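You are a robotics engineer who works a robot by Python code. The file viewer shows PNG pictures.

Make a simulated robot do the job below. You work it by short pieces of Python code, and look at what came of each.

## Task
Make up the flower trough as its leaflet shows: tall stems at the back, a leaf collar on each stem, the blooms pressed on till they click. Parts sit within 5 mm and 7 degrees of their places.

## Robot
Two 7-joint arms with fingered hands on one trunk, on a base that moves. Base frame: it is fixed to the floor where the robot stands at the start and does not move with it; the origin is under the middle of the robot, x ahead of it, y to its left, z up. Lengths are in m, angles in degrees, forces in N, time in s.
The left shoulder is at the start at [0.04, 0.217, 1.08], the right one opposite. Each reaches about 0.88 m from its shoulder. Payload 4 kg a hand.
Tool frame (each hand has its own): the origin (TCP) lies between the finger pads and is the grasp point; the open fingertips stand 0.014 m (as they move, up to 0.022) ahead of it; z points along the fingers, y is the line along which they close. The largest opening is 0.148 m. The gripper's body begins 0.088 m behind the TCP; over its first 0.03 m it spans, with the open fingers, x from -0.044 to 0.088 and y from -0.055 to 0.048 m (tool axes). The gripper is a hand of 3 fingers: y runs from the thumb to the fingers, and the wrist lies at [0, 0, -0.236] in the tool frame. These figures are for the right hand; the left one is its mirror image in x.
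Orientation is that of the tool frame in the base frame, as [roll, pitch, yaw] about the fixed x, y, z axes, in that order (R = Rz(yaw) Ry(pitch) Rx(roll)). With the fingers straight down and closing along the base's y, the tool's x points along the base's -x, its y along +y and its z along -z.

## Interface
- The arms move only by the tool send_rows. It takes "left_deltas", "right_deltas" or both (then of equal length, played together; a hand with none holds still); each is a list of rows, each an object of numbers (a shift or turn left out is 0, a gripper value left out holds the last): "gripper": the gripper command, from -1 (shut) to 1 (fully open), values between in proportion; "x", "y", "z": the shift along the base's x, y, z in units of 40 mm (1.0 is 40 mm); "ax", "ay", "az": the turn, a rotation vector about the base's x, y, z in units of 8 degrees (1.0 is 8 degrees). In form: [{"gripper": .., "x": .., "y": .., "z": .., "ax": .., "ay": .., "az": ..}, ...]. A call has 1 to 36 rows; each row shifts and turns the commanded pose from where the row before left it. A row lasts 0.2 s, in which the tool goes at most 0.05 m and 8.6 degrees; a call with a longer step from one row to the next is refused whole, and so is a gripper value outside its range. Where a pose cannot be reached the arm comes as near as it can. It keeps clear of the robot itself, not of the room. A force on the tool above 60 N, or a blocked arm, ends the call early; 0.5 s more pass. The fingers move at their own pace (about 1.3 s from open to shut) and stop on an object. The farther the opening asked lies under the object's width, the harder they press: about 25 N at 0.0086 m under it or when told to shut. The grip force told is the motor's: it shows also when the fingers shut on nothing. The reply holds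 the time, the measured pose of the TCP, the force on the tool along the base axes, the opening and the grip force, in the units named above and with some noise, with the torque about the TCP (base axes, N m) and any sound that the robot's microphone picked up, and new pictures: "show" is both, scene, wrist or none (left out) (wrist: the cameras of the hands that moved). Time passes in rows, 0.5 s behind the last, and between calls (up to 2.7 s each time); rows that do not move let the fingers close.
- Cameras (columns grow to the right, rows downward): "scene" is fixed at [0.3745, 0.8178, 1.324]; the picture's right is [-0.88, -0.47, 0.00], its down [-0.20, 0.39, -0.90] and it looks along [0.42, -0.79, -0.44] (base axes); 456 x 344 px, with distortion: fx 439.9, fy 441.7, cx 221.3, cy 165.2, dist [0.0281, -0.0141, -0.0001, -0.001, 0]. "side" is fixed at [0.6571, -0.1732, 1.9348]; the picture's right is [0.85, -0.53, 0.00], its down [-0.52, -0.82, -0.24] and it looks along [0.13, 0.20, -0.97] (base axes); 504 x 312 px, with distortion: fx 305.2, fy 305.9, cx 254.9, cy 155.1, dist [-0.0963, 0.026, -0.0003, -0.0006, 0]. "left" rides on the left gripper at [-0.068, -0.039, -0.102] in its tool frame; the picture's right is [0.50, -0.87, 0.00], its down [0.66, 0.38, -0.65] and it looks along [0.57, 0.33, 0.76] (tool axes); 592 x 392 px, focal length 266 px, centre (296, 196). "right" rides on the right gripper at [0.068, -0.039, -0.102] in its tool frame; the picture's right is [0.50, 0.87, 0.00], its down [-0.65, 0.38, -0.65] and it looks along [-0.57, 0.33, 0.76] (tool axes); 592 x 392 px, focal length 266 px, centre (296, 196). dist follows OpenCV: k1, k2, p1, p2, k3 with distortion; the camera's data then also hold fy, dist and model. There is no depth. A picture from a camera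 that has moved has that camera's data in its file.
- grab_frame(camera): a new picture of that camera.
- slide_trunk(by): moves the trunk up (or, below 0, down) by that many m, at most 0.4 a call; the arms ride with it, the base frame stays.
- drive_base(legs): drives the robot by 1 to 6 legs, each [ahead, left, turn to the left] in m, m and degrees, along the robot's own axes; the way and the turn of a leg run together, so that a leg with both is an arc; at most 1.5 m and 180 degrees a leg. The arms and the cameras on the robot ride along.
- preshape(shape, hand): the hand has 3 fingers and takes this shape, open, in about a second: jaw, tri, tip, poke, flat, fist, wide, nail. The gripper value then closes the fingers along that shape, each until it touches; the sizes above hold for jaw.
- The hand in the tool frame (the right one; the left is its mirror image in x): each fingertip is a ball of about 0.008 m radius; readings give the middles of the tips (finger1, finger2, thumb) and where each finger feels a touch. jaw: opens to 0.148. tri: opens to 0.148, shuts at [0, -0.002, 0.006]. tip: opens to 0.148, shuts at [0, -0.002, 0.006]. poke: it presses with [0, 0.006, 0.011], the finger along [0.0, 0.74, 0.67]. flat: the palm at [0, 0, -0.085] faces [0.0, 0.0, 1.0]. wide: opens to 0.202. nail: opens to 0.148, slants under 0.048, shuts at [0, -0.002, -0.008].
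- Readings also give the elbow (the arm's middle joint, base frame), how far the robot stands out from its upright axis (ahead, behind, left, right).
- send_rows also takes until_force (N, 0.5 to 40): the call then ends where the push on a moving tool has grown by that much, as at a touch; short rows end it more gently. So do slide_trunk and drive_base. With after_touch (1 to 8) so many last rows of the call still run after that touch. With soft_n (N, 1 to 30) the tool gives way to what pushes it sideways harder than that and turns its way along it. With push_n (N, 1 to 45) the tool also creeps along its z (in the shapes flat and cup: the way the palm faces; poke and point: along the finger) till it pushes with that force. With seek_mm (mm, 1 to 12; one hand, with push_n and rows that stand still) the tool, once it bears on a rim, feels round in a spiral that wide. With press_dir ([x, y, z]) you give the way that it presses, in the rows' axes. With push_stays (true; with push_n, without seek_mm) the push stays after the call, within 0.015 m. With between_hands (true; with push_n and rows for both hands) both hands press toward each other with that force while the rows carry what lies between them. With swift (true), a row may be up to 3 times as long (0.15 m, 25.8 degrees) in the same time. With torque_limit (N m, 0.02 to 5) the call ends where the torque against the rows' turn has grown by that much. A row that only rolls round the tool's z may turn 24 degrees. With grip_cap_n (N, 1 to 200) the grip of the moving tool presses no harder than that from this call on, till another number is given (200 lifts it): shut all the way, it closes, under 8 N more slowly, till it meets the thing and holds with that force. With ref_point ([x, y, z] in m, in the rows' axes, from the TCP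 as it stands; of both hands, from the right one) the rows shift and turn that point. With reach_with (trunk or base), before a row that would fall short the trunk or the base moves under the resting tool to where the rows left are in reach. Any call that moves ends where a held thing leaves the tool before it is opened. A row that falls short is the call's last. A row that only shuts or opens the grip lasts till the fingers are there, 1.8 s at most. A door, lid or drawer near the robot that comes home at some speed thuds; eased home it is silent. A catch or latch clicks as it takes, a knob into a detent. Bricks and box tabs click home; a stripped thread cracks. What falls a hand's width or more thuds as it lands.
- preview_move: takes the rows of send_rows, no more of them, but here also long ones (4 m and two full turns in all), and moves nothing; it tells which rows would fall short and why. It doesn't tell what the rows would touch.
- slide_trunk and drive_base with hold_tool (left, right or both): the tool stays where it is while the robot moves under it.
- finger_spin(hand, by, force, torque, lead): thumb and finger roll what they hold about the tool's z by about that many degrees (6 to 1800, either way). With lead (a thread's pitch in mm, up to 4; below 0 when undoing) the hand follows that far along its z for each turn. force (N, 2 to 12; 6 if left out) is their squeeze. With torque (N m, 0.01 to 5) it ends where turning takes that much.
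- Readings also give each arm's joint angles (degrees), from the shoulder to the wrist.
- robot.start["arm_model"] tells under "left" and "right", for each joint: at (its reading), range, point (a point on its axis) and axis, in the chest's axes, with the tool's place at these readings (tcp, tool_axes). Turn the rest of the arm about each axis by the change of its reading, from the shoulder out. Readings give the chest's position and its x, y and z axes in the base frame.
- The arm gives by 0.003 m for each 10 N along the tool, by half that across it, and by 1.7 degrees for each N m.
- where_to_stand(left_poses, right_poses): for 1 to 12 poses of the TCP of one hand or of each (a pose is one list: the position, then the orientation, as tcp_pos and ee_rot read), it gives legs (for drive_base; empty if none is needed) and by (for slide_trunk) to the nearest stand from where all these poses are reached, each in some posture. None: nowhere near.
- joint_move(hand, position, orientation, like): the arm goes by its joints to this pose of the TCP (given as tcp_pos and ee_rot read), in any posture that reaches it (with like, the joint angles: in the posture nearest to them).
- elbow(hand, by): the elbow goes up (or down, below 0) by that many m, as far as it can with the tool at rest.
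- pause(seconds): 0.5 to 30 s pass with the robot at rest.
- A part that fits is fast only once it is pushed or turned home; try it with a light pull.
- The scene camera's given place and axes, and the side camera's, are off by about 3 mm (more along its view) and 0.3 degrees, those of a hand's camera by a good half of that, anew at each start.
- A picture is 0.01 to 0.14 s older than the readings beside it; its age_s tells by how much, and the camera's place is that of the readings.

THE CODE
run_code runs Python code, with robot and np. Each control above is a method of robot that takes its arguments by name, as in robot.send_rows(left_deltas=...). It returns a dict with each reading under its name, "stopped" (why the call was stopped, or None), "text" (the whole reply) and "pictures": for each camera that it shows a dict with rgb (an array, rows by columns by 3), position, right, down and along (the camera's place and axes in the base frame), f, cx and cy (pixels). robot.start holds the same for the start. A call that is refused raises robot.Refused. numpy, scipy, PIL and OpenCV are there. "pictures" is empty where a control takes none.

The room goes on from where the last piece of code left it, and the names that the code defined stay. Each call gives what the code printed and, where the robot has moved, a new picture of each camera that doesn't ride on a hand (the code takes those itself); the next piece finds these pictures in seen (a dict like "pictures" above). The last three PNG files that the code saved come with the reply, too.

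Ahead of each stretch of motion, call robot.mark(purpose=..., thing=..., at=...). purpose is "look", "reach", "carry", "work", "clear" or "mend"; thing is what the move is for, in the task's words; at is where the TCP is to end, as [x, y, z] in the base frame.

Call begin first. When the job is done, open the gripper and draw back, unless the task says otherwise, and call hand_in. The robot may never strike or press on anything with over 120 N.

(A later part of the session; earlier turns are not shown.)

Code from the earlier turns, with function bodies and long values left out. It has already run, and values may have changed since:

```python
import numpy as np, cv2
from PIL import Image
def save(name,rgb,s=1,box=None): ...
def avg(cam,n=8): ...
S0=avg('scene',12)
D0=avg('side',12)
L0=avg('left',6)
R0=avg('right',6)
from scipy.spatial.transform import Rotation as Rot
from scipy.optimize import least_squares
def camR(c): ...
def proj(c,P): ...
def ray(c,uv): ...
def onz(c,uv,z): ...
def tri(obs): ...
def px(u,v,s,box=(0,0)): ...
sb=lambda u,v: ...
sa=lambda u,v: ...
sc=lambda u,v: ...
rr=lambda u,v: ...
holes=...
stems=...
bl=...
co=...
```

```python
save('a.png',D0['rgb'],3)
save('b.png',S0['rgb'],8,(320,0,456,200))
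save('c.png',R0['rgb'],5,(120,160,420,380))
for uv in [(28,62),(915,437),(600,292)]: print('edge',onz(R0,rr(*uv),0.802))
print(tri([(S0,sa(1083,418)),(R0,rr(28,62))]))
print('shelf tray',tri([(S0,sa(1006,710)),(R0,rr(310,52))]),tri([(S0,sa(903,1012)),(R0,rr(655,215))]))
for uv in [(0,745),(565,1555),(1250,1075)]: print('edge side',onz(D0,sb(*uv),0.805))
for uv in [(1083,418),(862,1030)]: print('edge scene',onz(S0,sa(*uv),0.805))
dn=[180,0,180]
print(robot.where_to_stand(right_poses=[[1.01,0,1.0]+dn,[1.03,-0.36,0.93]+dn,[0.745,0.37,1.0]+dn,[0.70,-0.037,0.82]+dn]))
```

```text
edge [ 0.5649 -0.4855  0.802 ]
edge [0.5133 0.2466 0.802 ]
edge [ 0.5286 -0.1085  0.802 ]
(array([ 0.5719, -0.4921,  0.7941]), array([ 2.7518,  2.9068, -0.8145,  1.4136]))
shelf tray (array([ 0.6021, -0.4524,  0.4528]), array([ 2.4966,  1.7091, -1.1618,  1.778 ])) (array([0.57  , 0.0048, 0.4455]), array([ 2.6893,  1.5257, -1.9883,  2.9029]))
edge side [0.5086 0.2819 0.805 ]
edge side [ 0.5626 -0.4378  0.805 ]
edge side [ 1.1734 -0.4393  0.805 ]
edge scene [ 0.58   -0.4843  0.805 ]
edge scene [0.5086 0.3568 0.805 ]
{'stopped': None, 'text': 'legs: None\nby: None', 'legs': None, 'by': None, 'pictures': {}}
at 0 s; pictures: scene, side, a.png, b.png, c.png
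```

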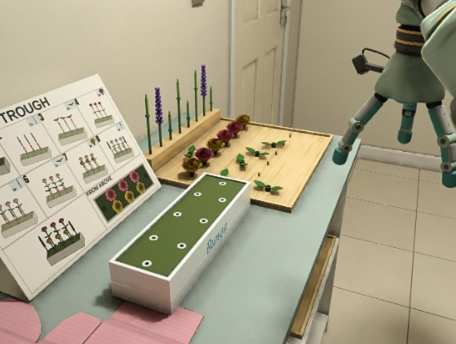

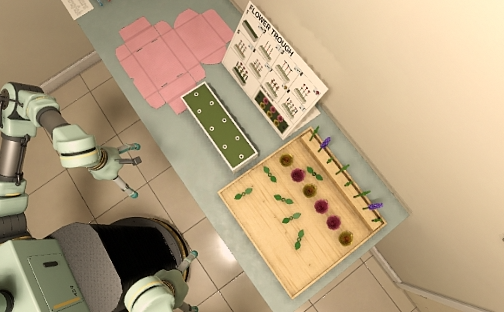

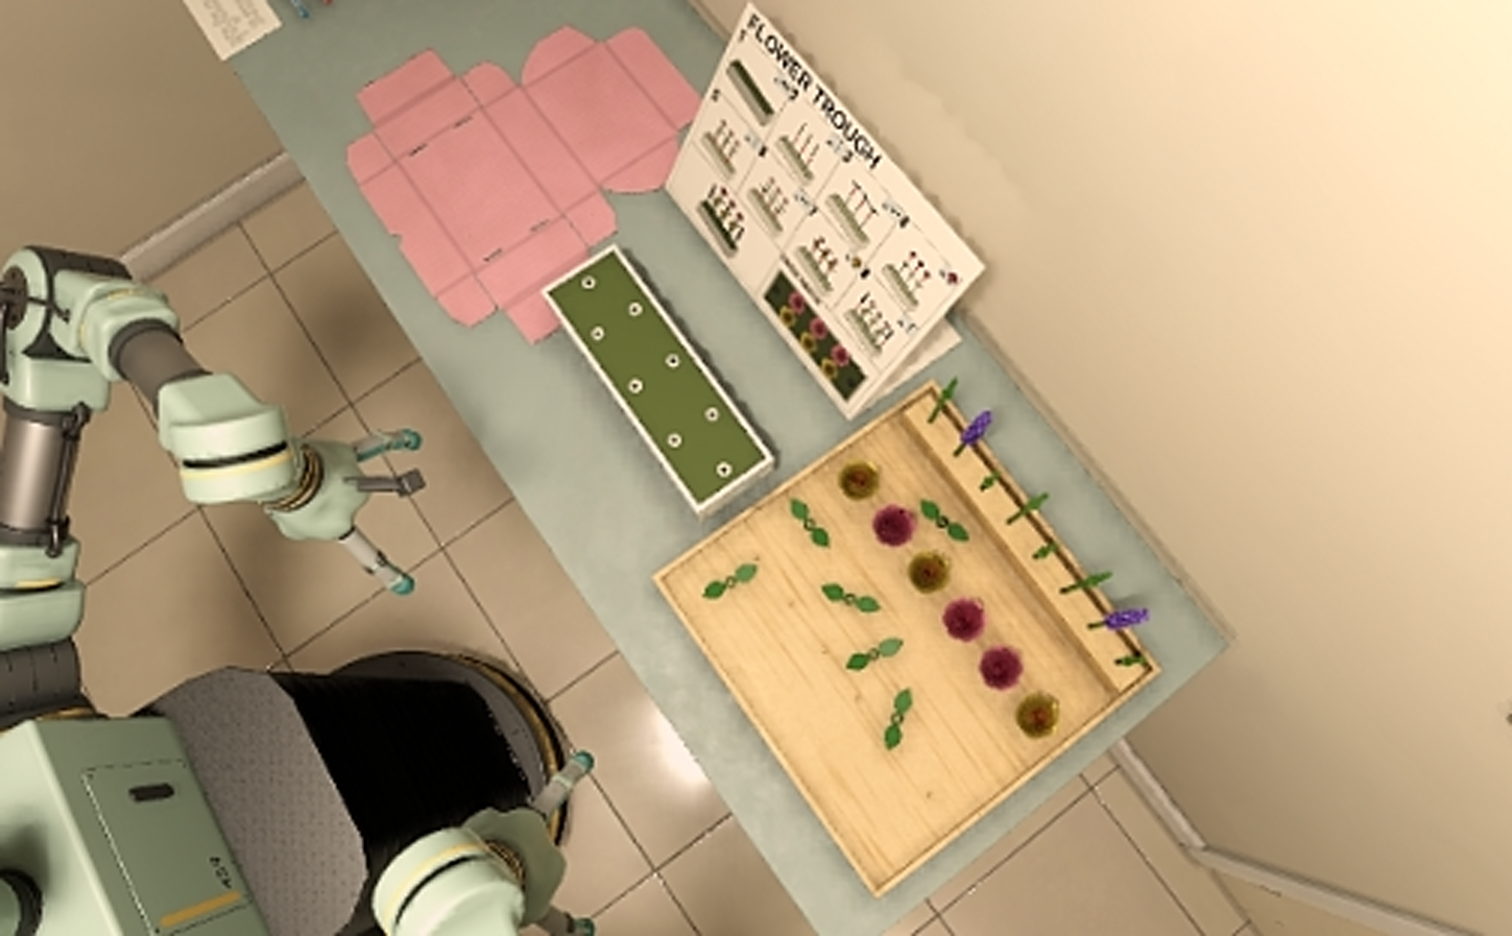

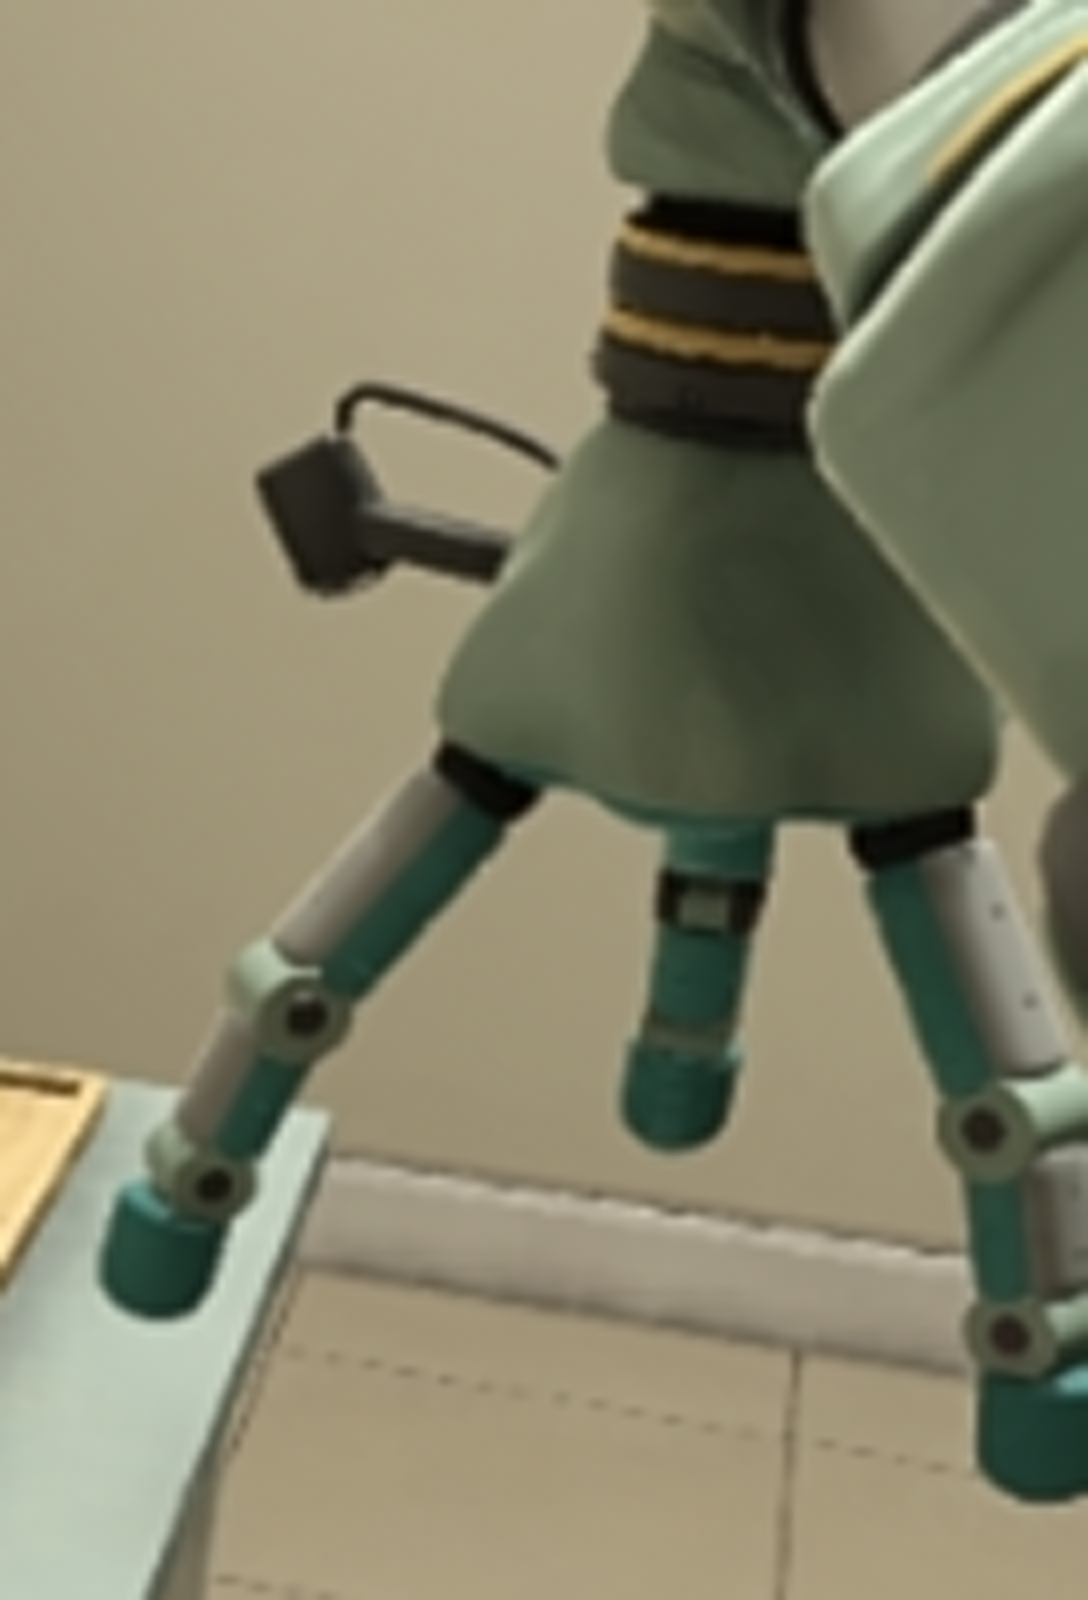

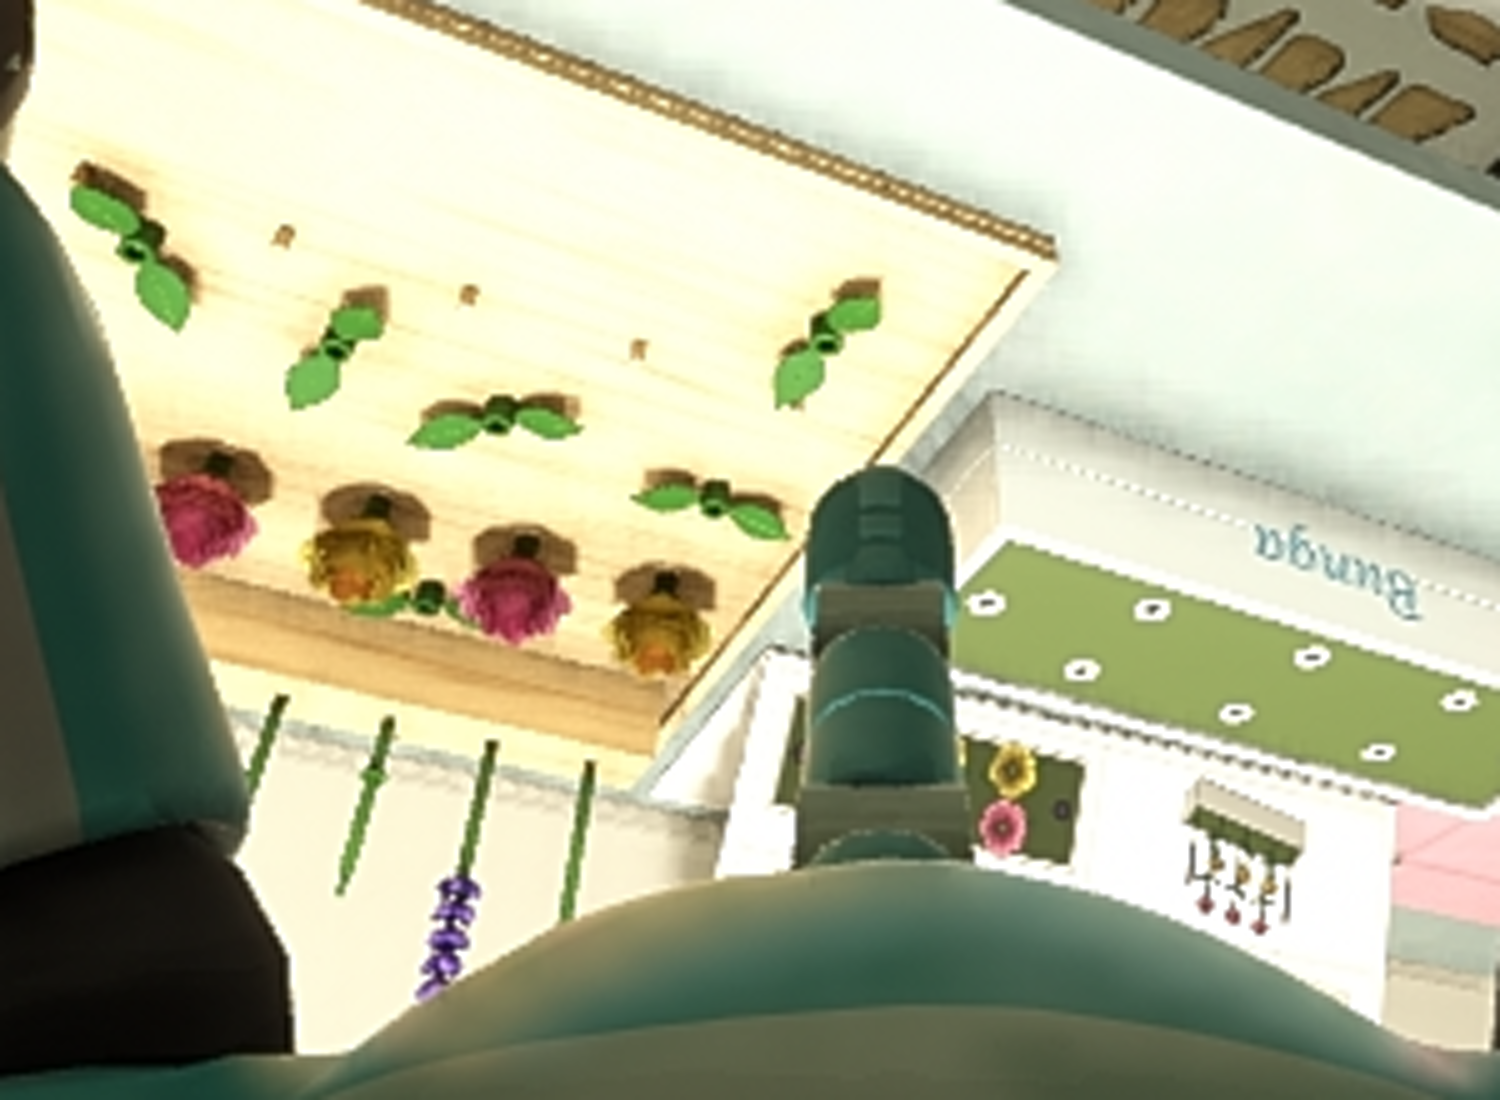

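```python
s3=lambda u,v:px(u,v,3)
oD=[s3(*p) for p in [(400,651),(440,652),(490,668),(530,700),(560,745),(573,800)]]
oL=[rr(*p) for p in [(636,170),(645,115),(670,68),(720,22),(645,230),(690,305)]]
for z in [0.1,0.15,0.2,0.25,0.3,0.35]:
    print(z,np.round([np.hypot(*onz(D0,u,z)[:2]) for u in oD],3),np.round([np.hypot(*onz(L0,u,z)[:2]) for u in oL],3))
print('lap corners',tri([(D0,s3(228,667)),(L0,rr(1109,355))]),tri([(D0,s3(295,675)),(L0,rr(1109,355))]))
for z in [0.8,0.9,1.0]:
    print(z,[onz(D0,s3(*p),z)[:2] for p in [(228,667),(295,675),(365,860),(352,915)]],[onz(L0,rr(*p),z)[:2] for p in [(862,452),(825,505),(1109,355)]])
# finger geometry from left hand
sh=lambda u,v:px(u,v,8,(320,0))
tcp=np.array(robot.start['left_tcp_pos']); 
def onplane(c,uv,p0,n):
    r=ray(c,uv); return c['position']+r*((p0-c['position'])@n)/(r@n)
e=np.array([0.866,0.5,0]); n=np.array([-0.5,0.866,0])
for p in [(510,740),(280,995),(188,1165),(160,1265),(705,825),(440,720)]:
    P=onplane(S0,sh(*p),tcp,n)-tcp; print(p,round(P@e,4),round(-P[2],4))
```

```text
0.1 [0.291 0.278 0.268 0.263 0.268 0.278] [0.277 0.282 0.284 0.279 0.28  0.332]
0.15 [0.284 0.276 0.273 0.272 0.279 0.288] [0.281 0.291 0.294 0.289 0.276 0.309]
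0.2 [0.278 0.276 0.278 0.282 0.29  0.298] [0.287 0.3   0.304 0.299 0.274 0.288]
0.25 [0.274 0.276 0.285 0.292 0.302 0.308] [0.293 0.309 0.314 0.31  0.273 0.27 ]
0.3 [0.27  0.278 0.292 0.302 0.313 0.319] [0.3   0.318 0.325 0.32  0.275 0.254]
0.35 [0.269 0.281 0.299 0.312 0.324 0.329] [0.308 0.328 0.335 0.33  0.278 0.241]
lap corners (array([0.2896, 0.0423, 1.0104]), array([37.5684, 11.6716, -2.3605,  8.9784])) (array([0.3041, 0.0468, 1.0179]), array([17.6368,  5.1759, -0.9733,  3.9554]))
0.8 [array([0.0995, 0.2053]), array([0.1703, 0.1511]), array([ 0.1463, -0.0886]), array([ 0.1032, -0.1356])] [array([0.0141, 0.1037]), array([-0.0529,  0.1565]), array([ 0.0333, -0.1009])]
0.9 [array([0.1486, 0.172 ]), array([0.2132, 0.1225]), array([ 0.1913, -0.096 ]), array([ 0.152 , -0.1389])] [array([0.1454, 0.114 ]), array([0.0971, 0.152 ]), array([ 0.1592, -0.0333])]
1.0 [array([0.1977, 0.1386]), array([0.2561, 0.0939]), array([ 0.2363, -0.1035]), array([ 0.2009, -0.1422])] [array([0.2766, 0.1242]), array([0.2471, 0.1474]), array([0.285 , 0.0342])]
(510, 740) 0.0413 -0.0961
(280, 995) 0.0744 -0.0509
(188, 1165) 0.0867 -0.0189
(160, 1265) 0.0894 0.0007
(705, 825) 0.005 -0.0807
(440, 720) 0.0538 -0.0998
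at 0 s; pictures: none, as the robot has not moved
```

```python
AM=robot.start['arm_model']['right']
q0=np.array(AM['at']); AX=np.array(AM['axis']); AX/=np.linalg.norm(AX,axis=1)[:,None]; PT=np.array(AM['point']); RG=np.array(AM['range'])
def rod(a,t):
    K=np.array([[0,-a[2],a[1]],[a[2],0,-a[0]],[-a[1],a[0],0]]); return np.eye(3)+np.sin(t)*K+(1-np.cos(t))*K@K
TA=np.array(AM['tool_axes']).T
def fk(q):
    R=np.eye(3); t=np.zeros(3); pts=[]; axs=[]
    for i in range(7):
        pts.append(R@PT[i]+t); axs.append(R@AX[i])
        Ri=rod(AX[i],np.radians(q[i]-q0[i])); t=t+R@(PT[i]-Ri@PT[i]); R=R@Ri
    return R@np.array(AM['tcp'])+t,R@TA,np.array(pts),np.array(axs)
def Rz(a): return Rot.from_euler('z',a,degrees=True).as_matrix()
def RPY(r): return Rot.from_euler('xyz',r,degrees=True).as_matrix()
def down(yaw): return RPY([180,0,yaw])
def ik(p,R,stand,qs,it=80):
    x,y,h,z=stand; C=Rz(h); pc=C.T@(np.array(p)-np.array([x,y,z]))-np.array([0.0095,0,0.004])*np.array([1,0,-1]); Rc=C.T@R
    q=np.array(qs,float); mid=RG.mean(1); half=(RG[:,1]-RG[:,0])/2
    for k in range(it):
        P,Rr,pts,axs=fk(q); e=np.r_[pc-P,0.3*Rot.from_matrix(Rc@Rr.T).as_rotvec()]
        J=np.vstack([np.cross(axs,P-pts).T,0.3*axs.T]); Jp=J.T@np.linalg.inv(J@J.T+1e-4*np.eye(6))
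        u=(q-mid)/half; dq=Jp@e+(np.eye(7)-Jp@J)@(-0.15*u**7)*(k<it-15)
        dq*=min(1,0.25/(np.abs(dq).max()+1e-9)); q=np.clip(q+np.degrees(dq),RG[:,0]+1,RG[:,1]-1)
    el=C@pts[3]+np.array([x,y,z])
    return q,np.linalg.norm(e),el
def horiz(head,pitch,roll=0):
    z=Rz(head)@np.array([np.cos(np.radians(pitch)),0,-np.sin(np.radians(pitch))]); y=Rz(head)@np.array([0,-1.,0]); x=np.cross(y,z)
    return np.array([x,y,z]).T@Rz(roll)
tests={'T1':([1.008,-0.007,0.98],down(214)),'T3':([1.022,-0.265,1.03],down(214)),'V2':([1.025,-0.317,1.04],down(214)),'V2l':([1.025,-0.317,0.99],down(214)),'Y3':([0.913,-0.366,0.85],down(214)),
'C1':([0.70,-0.04,0.825],down(214)),'C6':([0.957,-0.117,0.825],down(214)),'C5':([0.78,-0.28,0.825],down(214)),'B1':([0.776,0.307,1.08],down(214)),'L':([0.745,0.37,1.08],down(214)),'F3':([0.73,0.133,0.95],down(214)),
'S1h':([1.013,-0.109,0.92],horiz(4,20)),'S3h':([1.028,-0.367,0.92],horiz(-5,20)),'F1h':([0.721,0.303,0.93],horiz(45,20)),'F3h':([0.73,0.133,0.93],horiz(35,20))}
for stand in [(0.235,-0.05,60,1.18),(0.24,-0.07,75,1.15),(0.235,0.0,50,1.18)]:
    print(stand)
    for k,(p,R) in tests.items():
        q,e,el=ik(p,R,stand,q0); print(' ',k,q.round(0),round(e,4),el.round(2))
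```

```text
(0.235, -0.05, 60, 1.18)
  T1 [ 105.   76. -104.   65. -125.  114.   67.] 0.0 [ 0.8 -0.2  1.2]
  T3 [  36.  103.  -39.   54. -118.  115.   34.] 0.0 [ 0.74 -0.32  1.25]
  V2 [  27.  105.  -40.   43. -109.  112.   24.] 0.0 [ 0.74 -0.32  1.26]
  V2l [  54.  101.  -59.   47. -119.  111.   28.] 0.0 [ 0.74 -0.33  1.22]
  Y3 [  85.  119. -107.   79. -107.   82.   51.] 0.0 [ 0.65 -0.43  1.19]
  C1 [  53.   92.  -84.  139. -137.   83.  144.] 0.0 [ 0.77 -0.3   1.17]
  C6 [  68.   92.  -92.   83. -108.   78.   83.] 0.0 [ 0.76 -0.3   1.17]
  C5 [  66.  125. -109.  118. -112.   58.   93.] 0.0 [ 0.63 -0.44  1.25]
  B1 [ 112.   38. -106.   72. -111.  115.  111.] 0.0 [0.76 0.02 1.29]
  L [ 110.   26. -105.   59. -110.  115.  109.] 0.0 [0.72 0.08 1.29]
  F3 [  91.   67.  -90.  120. -125.  111.  133.] 0.0 [ 0.81 -0.14  1.19]
  S1h [  31.  103.  -72.  134. -163.  100.    5.] 0.3272 [ 0.74 -0.33  1.23]
  S3h [ 141.  146. -108.  101. -163.   48.  -78.] 0.0511 [ 0.55 -0.39  0.95]
  F1h [ 116.   -3. -146.  137. -163.  104.   58.] 0.171 [0.58 0.18 1.32]
  F3h [ 109.  -20. -146.  143. -163.  120.   95.] 0.2805 [0.48 0.23 1.27]
(0.24, -0.07, 75, 1.15)
  T1 [  62.   99.  -56.   72. -130.  121.   64.] 0.0 [ 0.8  -0.21  1.18]
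  T3 [  53.  121.  -71.   54. -103.  110.   31.] 0.0 [ 0.74 -0.3   1.26]
  V2 [  52.  120.  -74.   41. -102.  113.   18.] 0.0 [ 0.75 -0.29  1.26]
  V2l [  62.  120.  -81.   46. -104.  107.   24.] 0.0 [ 0.74 -0.31  1.23]
  Y3 [  82.  139. -106.   79. -104.   83.   45.] 0.0 [ 0.65 -0.4   1.18]
  C1 [  74.  114. -105.  143. -135.   81.  143.] 0.0282 [ 0.76 -0.3   1.18]
  C6 [  79.  114. -102.   89. -107.   80.   82.] 0.0 [ 0.76 -0.3   1.17]
  C5 [  49.  139. -118.  119.  -90.   32.   89.] 0.0 [ 0.66 -0.36  1.31]
  B1 [ 122.   56. -110.   82. -117.  124.  112.] 0.0 [0.79 0.02 1.26]
  L [ 118.   45. -109.   71. -114.  121.  113.] 0.0 [0.75 0.09 1.27]
  F3 [  89.   87.  -81.  128. -125.  119.  132.] 0.0 [ 0.82 -0.14  1.16]
  S1h [  50.  120.  -99.  139. -163.   94.   16.] 0.3208 [ 0.74 -0.3   1.25]
  S3h [ 160.  146.  -70.  105. -163.   76. -128.] 0.1561 [ 0.65 -0.26  0.89]
  F1h [ 120.   14. -146.  143. -163.  114.   52.] 0.1644 [0.61 0.2  1.31]
  F3h [ 111.   -3. -146.  143. -163.  130.   93.] 0.3066 [0.51 0.25 1.26]
(0.235, 0.0, 50, 1.18)
  T1 [ 103.   66. -105.   60. -120.  110.   64.] 0.0 [ 0.78 -0.19  1.21]
  T3 [ 125.   82. -113.   44. -141.  127.   21.] 0.0 [ 0.74 -0.29  1.22]
  V2 [ 129.   79. -119.   27. -140.  126.    8.] 0.0 [ 0.75 -0.27  1.23]
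  V2l [ 114.   83. -107.   33. -134.  118.   15.] 0.0 [ 0.74 -0.29  1.2 ]
  Y3 [  81.  107. -105.   72. -103.   81.   46.] 0.0 [ 0.65 -0.4   1.19]
  C1 [  54.   86.  -82.  137. -138.   88.  134.] 0.0 [ 0.73 -0.31  1.15]
  C6 [  71.   83.  -91.   78. -112.   84.   77.] 0.0 [ 0.74 -0.29  1.16]
  C5 [  66.  117. -104.  114. -111.   63.   86.] 0.0 [ 0.6  -0.43  1.23]
  B1 [ 111.   30. -104.   73. -109.  114.  109.] 0.0 [0.74 0.02 1.3 ]
  L [ 110.   19. -104.   61. -108.  114.  108.] 0.0 [0.71 0.09 1.29]
  F3 [  93.   60.  -93.  120. -123.  109.  131.] 0.0 [ 0.79 -0.15  1.19]
  S1h [  66.   96.  -97.  130. -163.   91.   -5.] 0.3086 [ 0.7  -0.35  1.18]
  S3h [ 147.  141. -118.   95. -163.   45.  -80.] 0.0064 [ 0.53 -0.37  0.95]
  F1h [ 117.  -16. -146.  139. -163.  102.   67.] 0.1819 [0.54 0.21 1.32]
  F3h [ 111.  -22. -146.  143. -163.  119.   95.] 0.2689 [0.51 0.23 1.28]
at 0 s; pictures: none, as the robot has not moved
```

```python
rng=np.random.default_rng(0)
def track(seq,stand,q,n=12):
    out=[]
    for (k0,p0,R0_),(k1,p1,R1) in zip(seq[:-1],seq[1:]):
        rv=Rot.from_matrix(R1@R0_.T).as_rotvec(); worst=0
        for s in np.linspace(0,1,n+1)[1:]:
            q,e,el=ik(np.array(p0)*(1-s)+np.array(p1)*s,Rot.from_rotvec(rv*s).as_matrix()@R0_,stand,q,it=25); worst=max(worst,e)
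        out.append((k1,q.round(0),round(worst,4),el.round(2)))
    return out
stand=(0.235,-0.05,60,1.2)
for nm,p,hd in [('S1',[1.013,-0.109,0.92],4),('S3',[1.028,-0.367,0.92],-5),('F1',[0.721,0.303,0.93],50),('F3',[0.73,0.133,0.93],50)]:
  for roll in [0,60]:
    sols=[]
    for t in range(14):
        q,e,el=ik(p,horiz(hd,25,roll),stand,RG[:,0]+(RG[:,1]-RG[:,0])*rng.uniform(0.15,0.85,7),it=60)
        if e<1e-3: sols.append((round(np.min(np.minimum(q-RG[:,0],RG[:,1]-q))),q.round(0),el.round(2)))
    sols.sort(key=lambda s:-s[0]); print(nm,roll)
    for s in sols[:4]: print('   ',*s)
```

```text
S1 0
    28 [ -3.  21.  51. 116.  26. -78. 126.] [ 0.57 -0.2   0.87]
    28 [  14.  100.  -65.  116.   18.  -79. -113.] [ 0.76 -0.31  1.24]
    28 [  63.   99. -106.  116.   18.  -78. -124.] [ 0.74 -0.34  1.21]
    28 [  41.   99.  -88.  116.   18.  -79. -119.] [ 0.75 -0.32  1.22]
S1 60
    28 [ -38.   53.   33.  116.   21.  -76. -115.] [ 0.65 -0.37  1.02]
    28 [ 55.   5.  99. 116.  28. -86. 105.] [0.64 0.1  0.99]
    28 [ 61.   6. 104. 116.  28. -86.  98.] [0.65 0.11 1.02]
    27 [ 51.   4.  96. 116.  28. -86. 111.] [0.63 0.09 0.97]
S3 0
    45 [ 16.  28. 102.  98.  46. -87.  72.] [ 0.65 -0.16  0.9 ]
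    44 [-22.  28.  80.  98.  47. -63. 107.] [ 0.56 -0.32  0.91]
    44 [ 18.  29. 103.  98.  46. -88.  70.] [ 0.66 -0.15  0.91]
    33 [ 40.  35. 114.  98.  38. -96.  49.] [ 0.73 -0.09  0.98]
S3 60
    38 [ 30.  32. 109.  98.  42. -93. 119.] [ 0.7  -0.11  0.94]
    37 [  22.  110. -105.   98.  -13.  -61.  -16.] [ 0.72 -0.34  1.29]
    33 [ 40.  35. 114.  98.  38. -96. 109.] [ 0.73 -0.09  0.98]
    31 [ -3. 109. -91.  98. 132.  67. 141.] [ 0.75 -0.3   1.29]
F1 0
    14 [ 33.  44. -55. 130. 139. 104. -52.] [ 0.73 -0.1   0.98]
    14 [  9.  -4.   2. 130.  15. -87. 118.] [ 0.46 -0.04  0.85]
    14 [  9.  -7.   4. 130.  15. -86. 114.] [ 0.45 -0.03  0.85]
    14 [  9.   1.  -3. 130.  15. -89. 126.] [ 0.49 -0.05  0.85]
F1 60
    14 [ 25.  38. -43. 130. 139. 102.  -1.] [ 0.7  -0.1   0.94]
    14 [  33.   44.  -55.  130.   24. -104. -106.] [ 0.73 -0.1   0.98]
    14 [  69.   49. -101.  130.   32. -109.  -73.] [ 0.78 -0.05  1.1 ]
    14 [  76.   48. -110.  130.   33. -109.  -67.] [ 0.79 -0.03  1.13]
F3 0
F3 60
at 0 s; pictures: none, as the robot has not moved
```

```python
th=np.radians(60); V=np.array([[np.sin(th),-(1-np.cos(th))],[1-np.cos(th),np.sin(th)]])/th
v=np.linalg.solve(V,[0.235,-0.05]); print(v)
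robot.mark(purpose='reach',thing='tall stem',at=[0.60,0.21,1.19])
r=robot.slide_trunk(by=0.12); print(r['stopped'])
r=robot.drive_base(legs=[[float(v[0]),float(v[1]),60]]); print(r['text'])
last=r
g=robot.grab_frame(camera='right'); print(g.keys(),g['text'])
R1=avg('right',6); save('a.png',R1['rgb'],2)
```

```text
[ 0.1869 -0.1684]
None
t: 5.2
left_tcp_pos: [0.2877, 0.396, 1.1733]
left_ee_rot: [-180.0, 0.1, -120.0]
left_ft_force: [-1.5, 0.1, 0.3]
left_moment: [0.02, 0.02, 0.0]
left_width: 0.1479
left_grip_force: 0.1
left_shape: jaw
left_fingertips: [[-0.0705, 0.0407, 0.006], [0.0711, 0.0413, 0.0061], [0.0002, -0.082, 0.0053]]
left_joint angles: [117.9, 40.1, -86.9, 109.1, -108.2, 127.9, -63.0]
left_elbow: [0.0143, 0.4217, 1.3414]
right_tcp_pos: [0.6022, 0.2116, 1.1915]
right_ee_rot: [180.0, 0.0, -120.0]
right_ft_force: [-0.1, 0.3, -0.3]
right_moment: [0.0, 0.02, -0.03]
right_width: 0.1481
right_grip_force: 0.1
right_shape: jaw
right_fingertips: [[0.0704, 0.0406, 0.0065], [-0.0713, 0.0402, 0.0065], [-0.0004, -0.0823, 0.0069]]
right_joint angles: [114.3, 39.5, -78.7, 107.5, -116.4, 139.3, 110.9]
right_elbow: [0.7614, 0.003, 1.3257]
trunk travel left (down, up): [-0.369, 0.137]
robot x, y, heading: [0.2382, -0.0523, 59.9]
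stands out: [0.508, 0.276, 0.494, 0.495]
chest position: [0.2385, -0.0495, 1.1976]
chest axes: [[0.5005, 0.8657, -0.0032], [-0.8657, 0.5005, -0.0004], [0.0013, 0.0029, 1.0]]
dict_keys(['stopped', 'text', 'taken', 'pictures']) taken
at 5 s; pictures: scene, side, a.png
```

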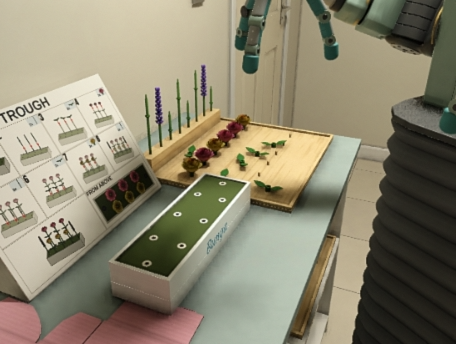

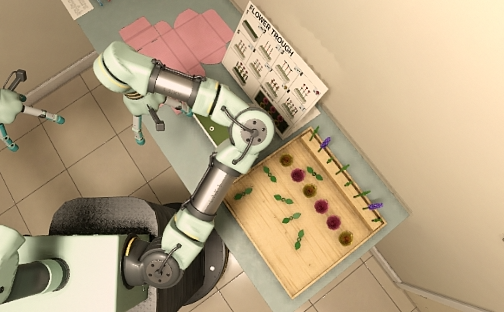

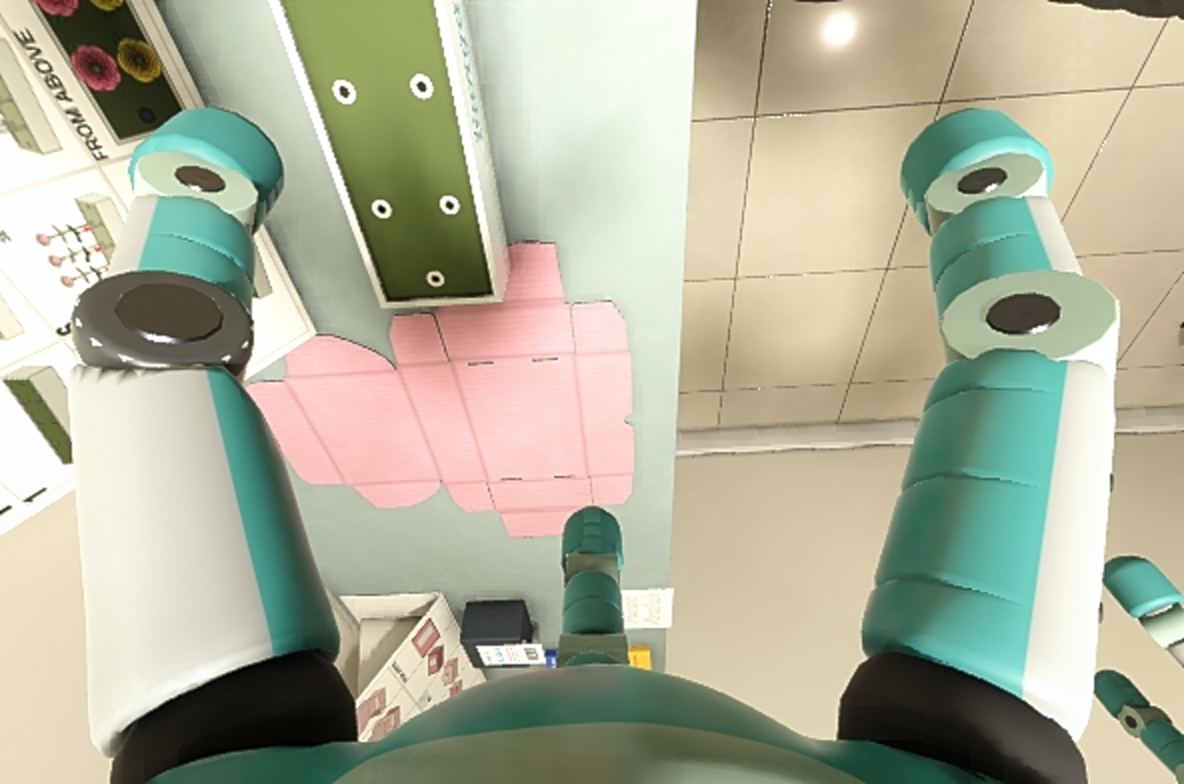

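```python
def pose(r=None):
    r=r or last; return np.array(r['right_tcp_pos'],float),RPY(r['right_ee_rot'])
def gw(w): return float(np.clip(w/0.148*2-1,-1,1))
GRIP=[1.0]
def mkrows(wps,v=0.04,w=7.0,blend=0.03,acc=0.014,start=None,g0=None,vend=0.0):
    """wps: list of (pos,R or None,gripper or None[,speed]); rounded corners, eased ends"""
    p0,R0_=start if start is not None else pose(); g=GRIP[0] if g0 is None else g0
    P=[p0];Rs=[R0_];G=[g];Vs=[]
    for wp in wps:
        P.append(np.array(wp[0],float)); Rs.append(Rs[-1] if wp[1] is None else wp[1]); G.append(G[-1] if wp[2] is None else wp[2]); Vs.append(wp[3] if len(wp)>3 else v)
    n=len(wps); L=[max(np.linalg.norm(P[i+1]-P[i]),np.degrees(Rot.from_matrix(Rs[i+1]@Rs[i].T).magnitude())/w*v,1e-5) for i in range(n)]
    S=np.r_[0,np.cumsum(L)]
    def lin(s):
        i=int(np.clip(np.searchsorted(S,s)-1,0,n-1)); u=(s-S[i])/L[i]
        return P[i]+(P[i+1]-P[i])*u, Rot.from_rotvec(Rot.from_matrix(Rs[i+1]@Rs[i].T).as_rotvec()*u).as_matrix()@Rs[i], G[i]+(G[i+1]-G[i])*u
    def at(s):
        p,R,g=lin(s)
        for i in range(1,n):
            b=min(blend,L[i-1]*0.45,L[i]*0.45)
            if abs(s-S[i])<b:
                u=(s-S[i]+b)/(2*b); p=(1-u)**2*lin(S[i]-b)[0]+2*u*(1-u)*P[i]+u*u*lin(S[i]+b)[0]
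        return p,R,g
    ss=np.linspace(0,S[-1],400); ds=ss[1]
    vm=np.array([Vs[int(np.clip(np.searchsorted(S,s)-1,0,n-1))] for s in ss]); vm[0]=min(vm[0],0.002); vm[-1]=min(vm[-1],max(vend,0.001))
    for i in range(1,400): vm[i]=min(vm[i],np.sqrt(vm[i-1]**2+2*acc*ds))
    for i in range(398,-1,-1): vm[i]=min(vm[i],np.sqrt(vm[i+1]**2+2*acc*ds))
    T=np.r_[0,np.cumsum(2*ds/(vm[1:]+vm[:-1]))]; N=max(1,int(np.ceil(T[-1])))
    rows=[]; pp,Rp=p0,R0_
    for k in range(1,N+1):
        p,R,g=at(np.interp(T[-1]*k/N,T,ss)); d=(p-pp)/0.04; a=np.degrees(Rot.from_matrix(R@Rp.T).as_rotvec())/8
        rows.append(dict(gripper=float(np.clip(g,-1,1)),x=float(d[0]),y=float(d[1]),z=float(d[2]),ax=float(a[0]),ay=float(a[1]),az=float(a[2]))); pp,Rp=p,R
    return rows
LOG=[]
def brief(r):
    keys=['t','right_tcp_pos','right_ee_rot','right_ft_force','right_moment','right_width','right_grip_force','right_joint angles']
    print(' | '.join(f"{k.replace('right_','')} {r[k]}" for k in keys if k in r))
    known=('t:','left_','right_tcp','right_ee','right_ft_force:','right_moment','right_width','right_grip_force','right_shape','right_fingertips','right_joint','right_elbow','trunk travel','robot x','stands out','chest')
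    ex=[l for l in r['text'].split('\n') if not l.startswith(known)]
    if ex or r['stopped']: print('   >>',r['stopped'],ex)
def send(rows,**kw):
    global last
    r=robot.send_rows(right_deltas=rows,**kw); last=r; LOG.append(r)
    gs=[x['gripper'] for x in rows if 'gripper' in x]
    if gs: GRIP[0]=gs[-1]
    brief(r); return r
def go(wps,check=True,kw={},**k):
    rows=mkrows(wps,**k)
    if check:
        pv=robot.preview_move(right_deltas=rows)
        if check=='show' : print(pv['text'])
        globals()['PV']=pv
        if 'short' in pv['text'] and 'no row' not in pv['text'].lower(): print('PREVIEW',pv['text']); return None
    return send(rows,**kw)
rows=mkrows([([0.76,0.14,1.09],down(216),gw(0.06))]); print(len(rows)); pv=robot.preview_move(right_deltas=rows); print(pv)
print([robot.grab_frame(camera='right')['pictures']['right']['position'] for i in range(3)])
```

```text
8
{'stopped': None, 'text': 'every row is in reach\nright fingertips at the last pose, as now bent (base frame): [[0.679, 0.131, 1.084], [0.794, 0.214, 1.084], [0.809, 0.073, 1.084]]', 'every row is in reach': '', 'right fingertips at the last pose, as now bent (base frame)': [[0.679, 0.131, 1.084], [0.794, 0.214, 1.084], [0.809, 0.073, 1.084]], 'pictures': {}}
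[array([0.602 , 0.1326, 1.2938]), array([0.602 , 0.1326, 1.2938]), array([0.602 , 0.1326, 1.2938])]
at 5 s; pictures: scene, side
```

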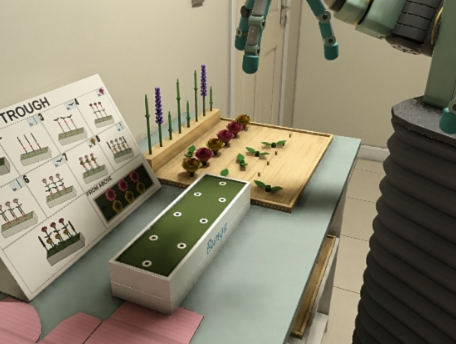

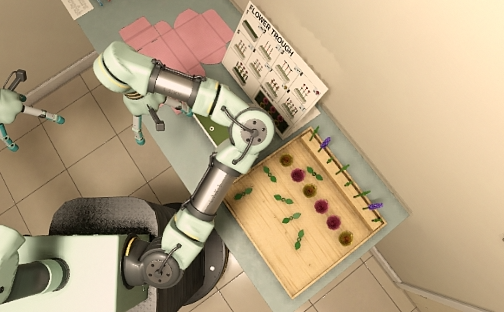

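```python
def go(wps,kw={},**k):
    rows=mkrows(wps,**k)
    pv=robot.preview_move(right_deltas=rows)
    if 'every row is in reach' not in pv['text']: print('PREVIEW',pv['text']); raise RuntimeError('not in reach')
    return send(rows,**kw)
robot.mark(purpose='reach',thing='tall stem',at=[1.008,-0.007,0.98])
go([([0.79,0.11,1.10],down(214),gw(0.11))])
R2=avg('right',8); save('a.png',R2['rgb'],2.5)
print(last['right_fingertips'],last['right_elbow'],last['chest position'])
```

```text
t 8.4 | tcp_pos [0.7916, 0.1093, 1.0992] | ee_rot [179.8, -0.1, -146.3] | ft_force [0.0, 0.5, -0.2] | moment [0.01, 0.03, -0.02] | width 0.1094 | grip_force 0.1 | joint angles [109.3, 68.6, -88.4, 106.8, -127.6, 135.1, 105.9]
   >> None ["right joints allow a turn about the tool's z of: [80.0, -280.0]"]
[[0.0539, 0.0309, 0.006], [-0.053, 0.0311, 0.0062], [0.0002, -0.063, 0.0059]] [0.8081, -0.1617, 1.2522] [0.2396, -0.0495, 1.1975]
at 8 s; pictures: scene, side, a.png
```

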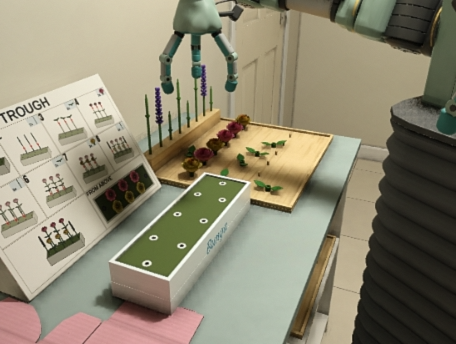

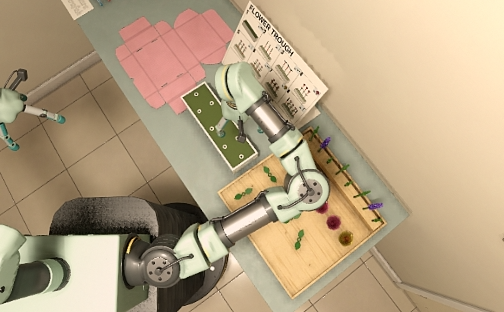

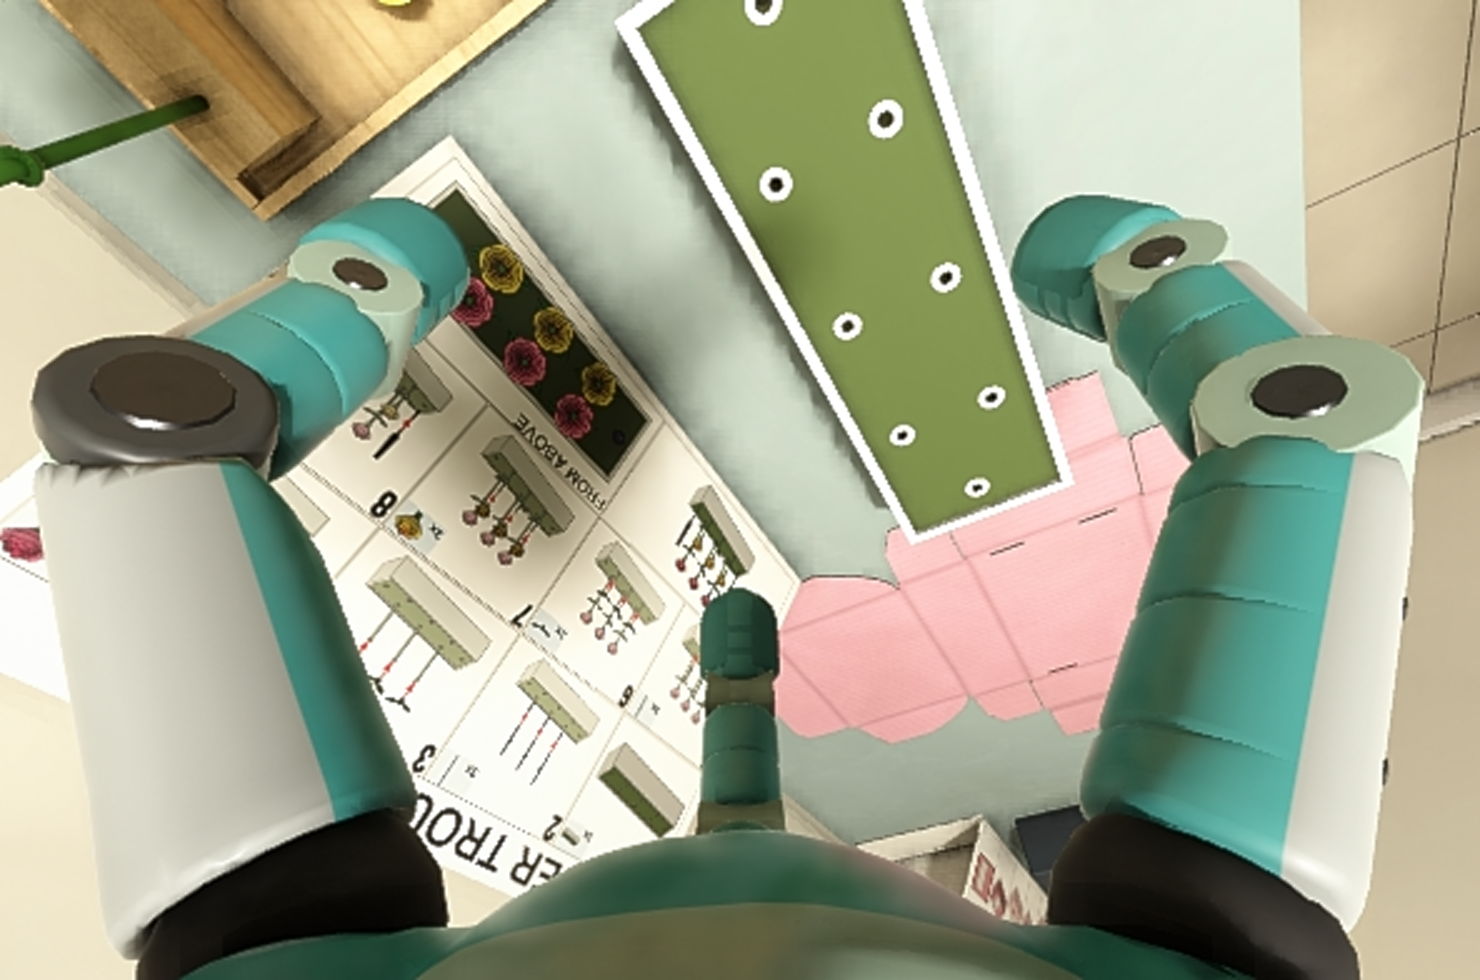

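```python
for c,rd in [(R0,robot.start),(R1,r),(R2,last)]:
    p,R=pose(rd); print(R.T@(c['position']-p),(camR(c)@R).ravel())
def ringc(c,uv,rad):
    # centre of white ring: fit via bright non-green mask
    s=8; u0,v0=int(round(uv[0])),int(round(uv[1])); k=int(rad)+2
    pad=cv2.copyMakeBorder(c['rgb'],k,k,k,k,cv2.BORDER_REPLICATE)
    im=cv2.resize(pad[v0:v0+2*k+1,u0:u0+2*k+1].astype(np.float32),None,fx=s,fy=s,interpolation=cv2.INTER_CUBIC)
    b=im.mean(2); bg=np.median(np.r_[b[0],b[-1],b[:,0],b[:,-1]]); m=(b>(bg+b.max())/2).astype(np.uint8)
    cs,_=cv2.findContours(m,cv2.RETR_EXTERNAL,cv2.CHAIN_APPROX_NONE)
    cs=[x for x in cs if len(x)>10 and np.linalg.norm(x.reshape(-1,2).mean(0)-(k+.5)*s)<rad*s*0.9]
    h=cv2.convexHull(np.vstack(cs)); M=cv2.moments(h)
    return np.array([(M['m10']/M['m00']+.5)/s-.5+u0-k,(M['m01']/M['m00']+.5)/s-.5+v0-k])
CAMS={'S0':(S0,'scene'),'D0':(D0,'side'),'R0':(R0,'hand'),'R1':(R1,'hand'),'R2':(R2,'hand')}
OBS=[]
for k,(a,b,c) in holes.items():
    OBS+=[('S0',k,ringc(S0,sa(*a),5),0.25),('D0',k,ringc(D0,sb(*b),2.5),0.25)]
    OBS+=[('R0',k,px(*{'L':(1459,701),'B1':(1378,752),'B2':(1236,713),'B3':(1081,670),'F1':(1311,657),'F2':(1152,608),'F3':(986,603),'R':(0,0)}[k],5,(120,160)),0.4)] if 0 else []
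for k,a in {'L':(435,279),'B1':(381,208),'B2':(343,92),'F1':(449,204),'F2':(421,87)}.items(): OBS.append(('R1',k,ringc(R1,rr(*a),6),0.3))
for k,a in {'L':(977,487),'B1':(902,435),'B2':(847,325),'B3':(776,184),'F1':(991,397),'F2':(945,277),'F3':(885,118)}.items(): OBS.append(('R2',k,ringc(R2,px(*a,2.5),7.5),0.3))
for k in holes:
    ob=[(CAMS[c][0],uv) for c,kk,uv,s in OBS if kk==k and c in('R1','R2')]
    if len(ob)>1: print(k,*tri(ob), proj(R0,tri(ob)[0]))
save('a.png',R0['rgb'],10,(300,265,440,325))
# leaflet rectified
A=np.array([0.9049,0.4742,0.8129]);B=np.array([0.9357,0.06,0.816]);Cc=np.array([1.0842,0.0711,1.0697]); off=np.array([0.002,-0.005,-0.007])
def rect(c,off,W=1500,H=1050):
    u,v=np.meshgrid(np.linspace(-0.02,1.02,W),np.linspace(1.02,-0.02,H)); P=A+off+u[...,None]*(B-A)+v[...,None]*(Cc-B)
    uv=proj(c,P.reshape(-1,3)).reshape(H,W,2).astype(np.float32); return cv2.remap(c['rgb'],uv[...,0],uv[...,1],cv2.INTER_CUBIC)
save('b.png',rect(R2,off)); save('c.png',rect(S0,0*off))
```

```text
[ 0.0685 -0.0368 -0.1021] [ 0.5015  0.8651 -0.0018 -0.6557  0.3788 -0.6532 -0.5643  0.3288  0.7572]
[ 0.0685 -0.0393 -0.1023] [ 0.5     0.866  -0.0017 -0.656   0.3774 -0.6537 -0.5655  0.3279  0.7568]
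[ 0.0671 -0.0365 -0.1018] [ 0.4992  0.8665  0.0001 -0.6564  0.3782 -0.6527 -0.5656  0.3258  0.7577]
L [0.742  0.3665 0.8672] [-0.0996  0.1186  0.0466 -0.1342] [[423.4196 311.7565]]
B1 [0.7733 0.3028 0.868 ] [-0.1377  0.1646  0.0637 -0.1904] [[394.9611 311.2366]]
B2 [0.7779 0.2183 0.8685] [-0.2591  0.314   0.1055 -0.3636] [[366.5945 303.6666]]
F1 [0.7178 0.2999 0.8671] [-0.1979  0.2388  0.08   -0.2636] [[411.013  300.6474]]
F2 [0.7226 0.2153 0.8678] [-0.3595  0.4403  0.1228 -0.4836] [[381.7284 292.3302]]
at 8 s; pictures: a.png, b.png, c.png
```

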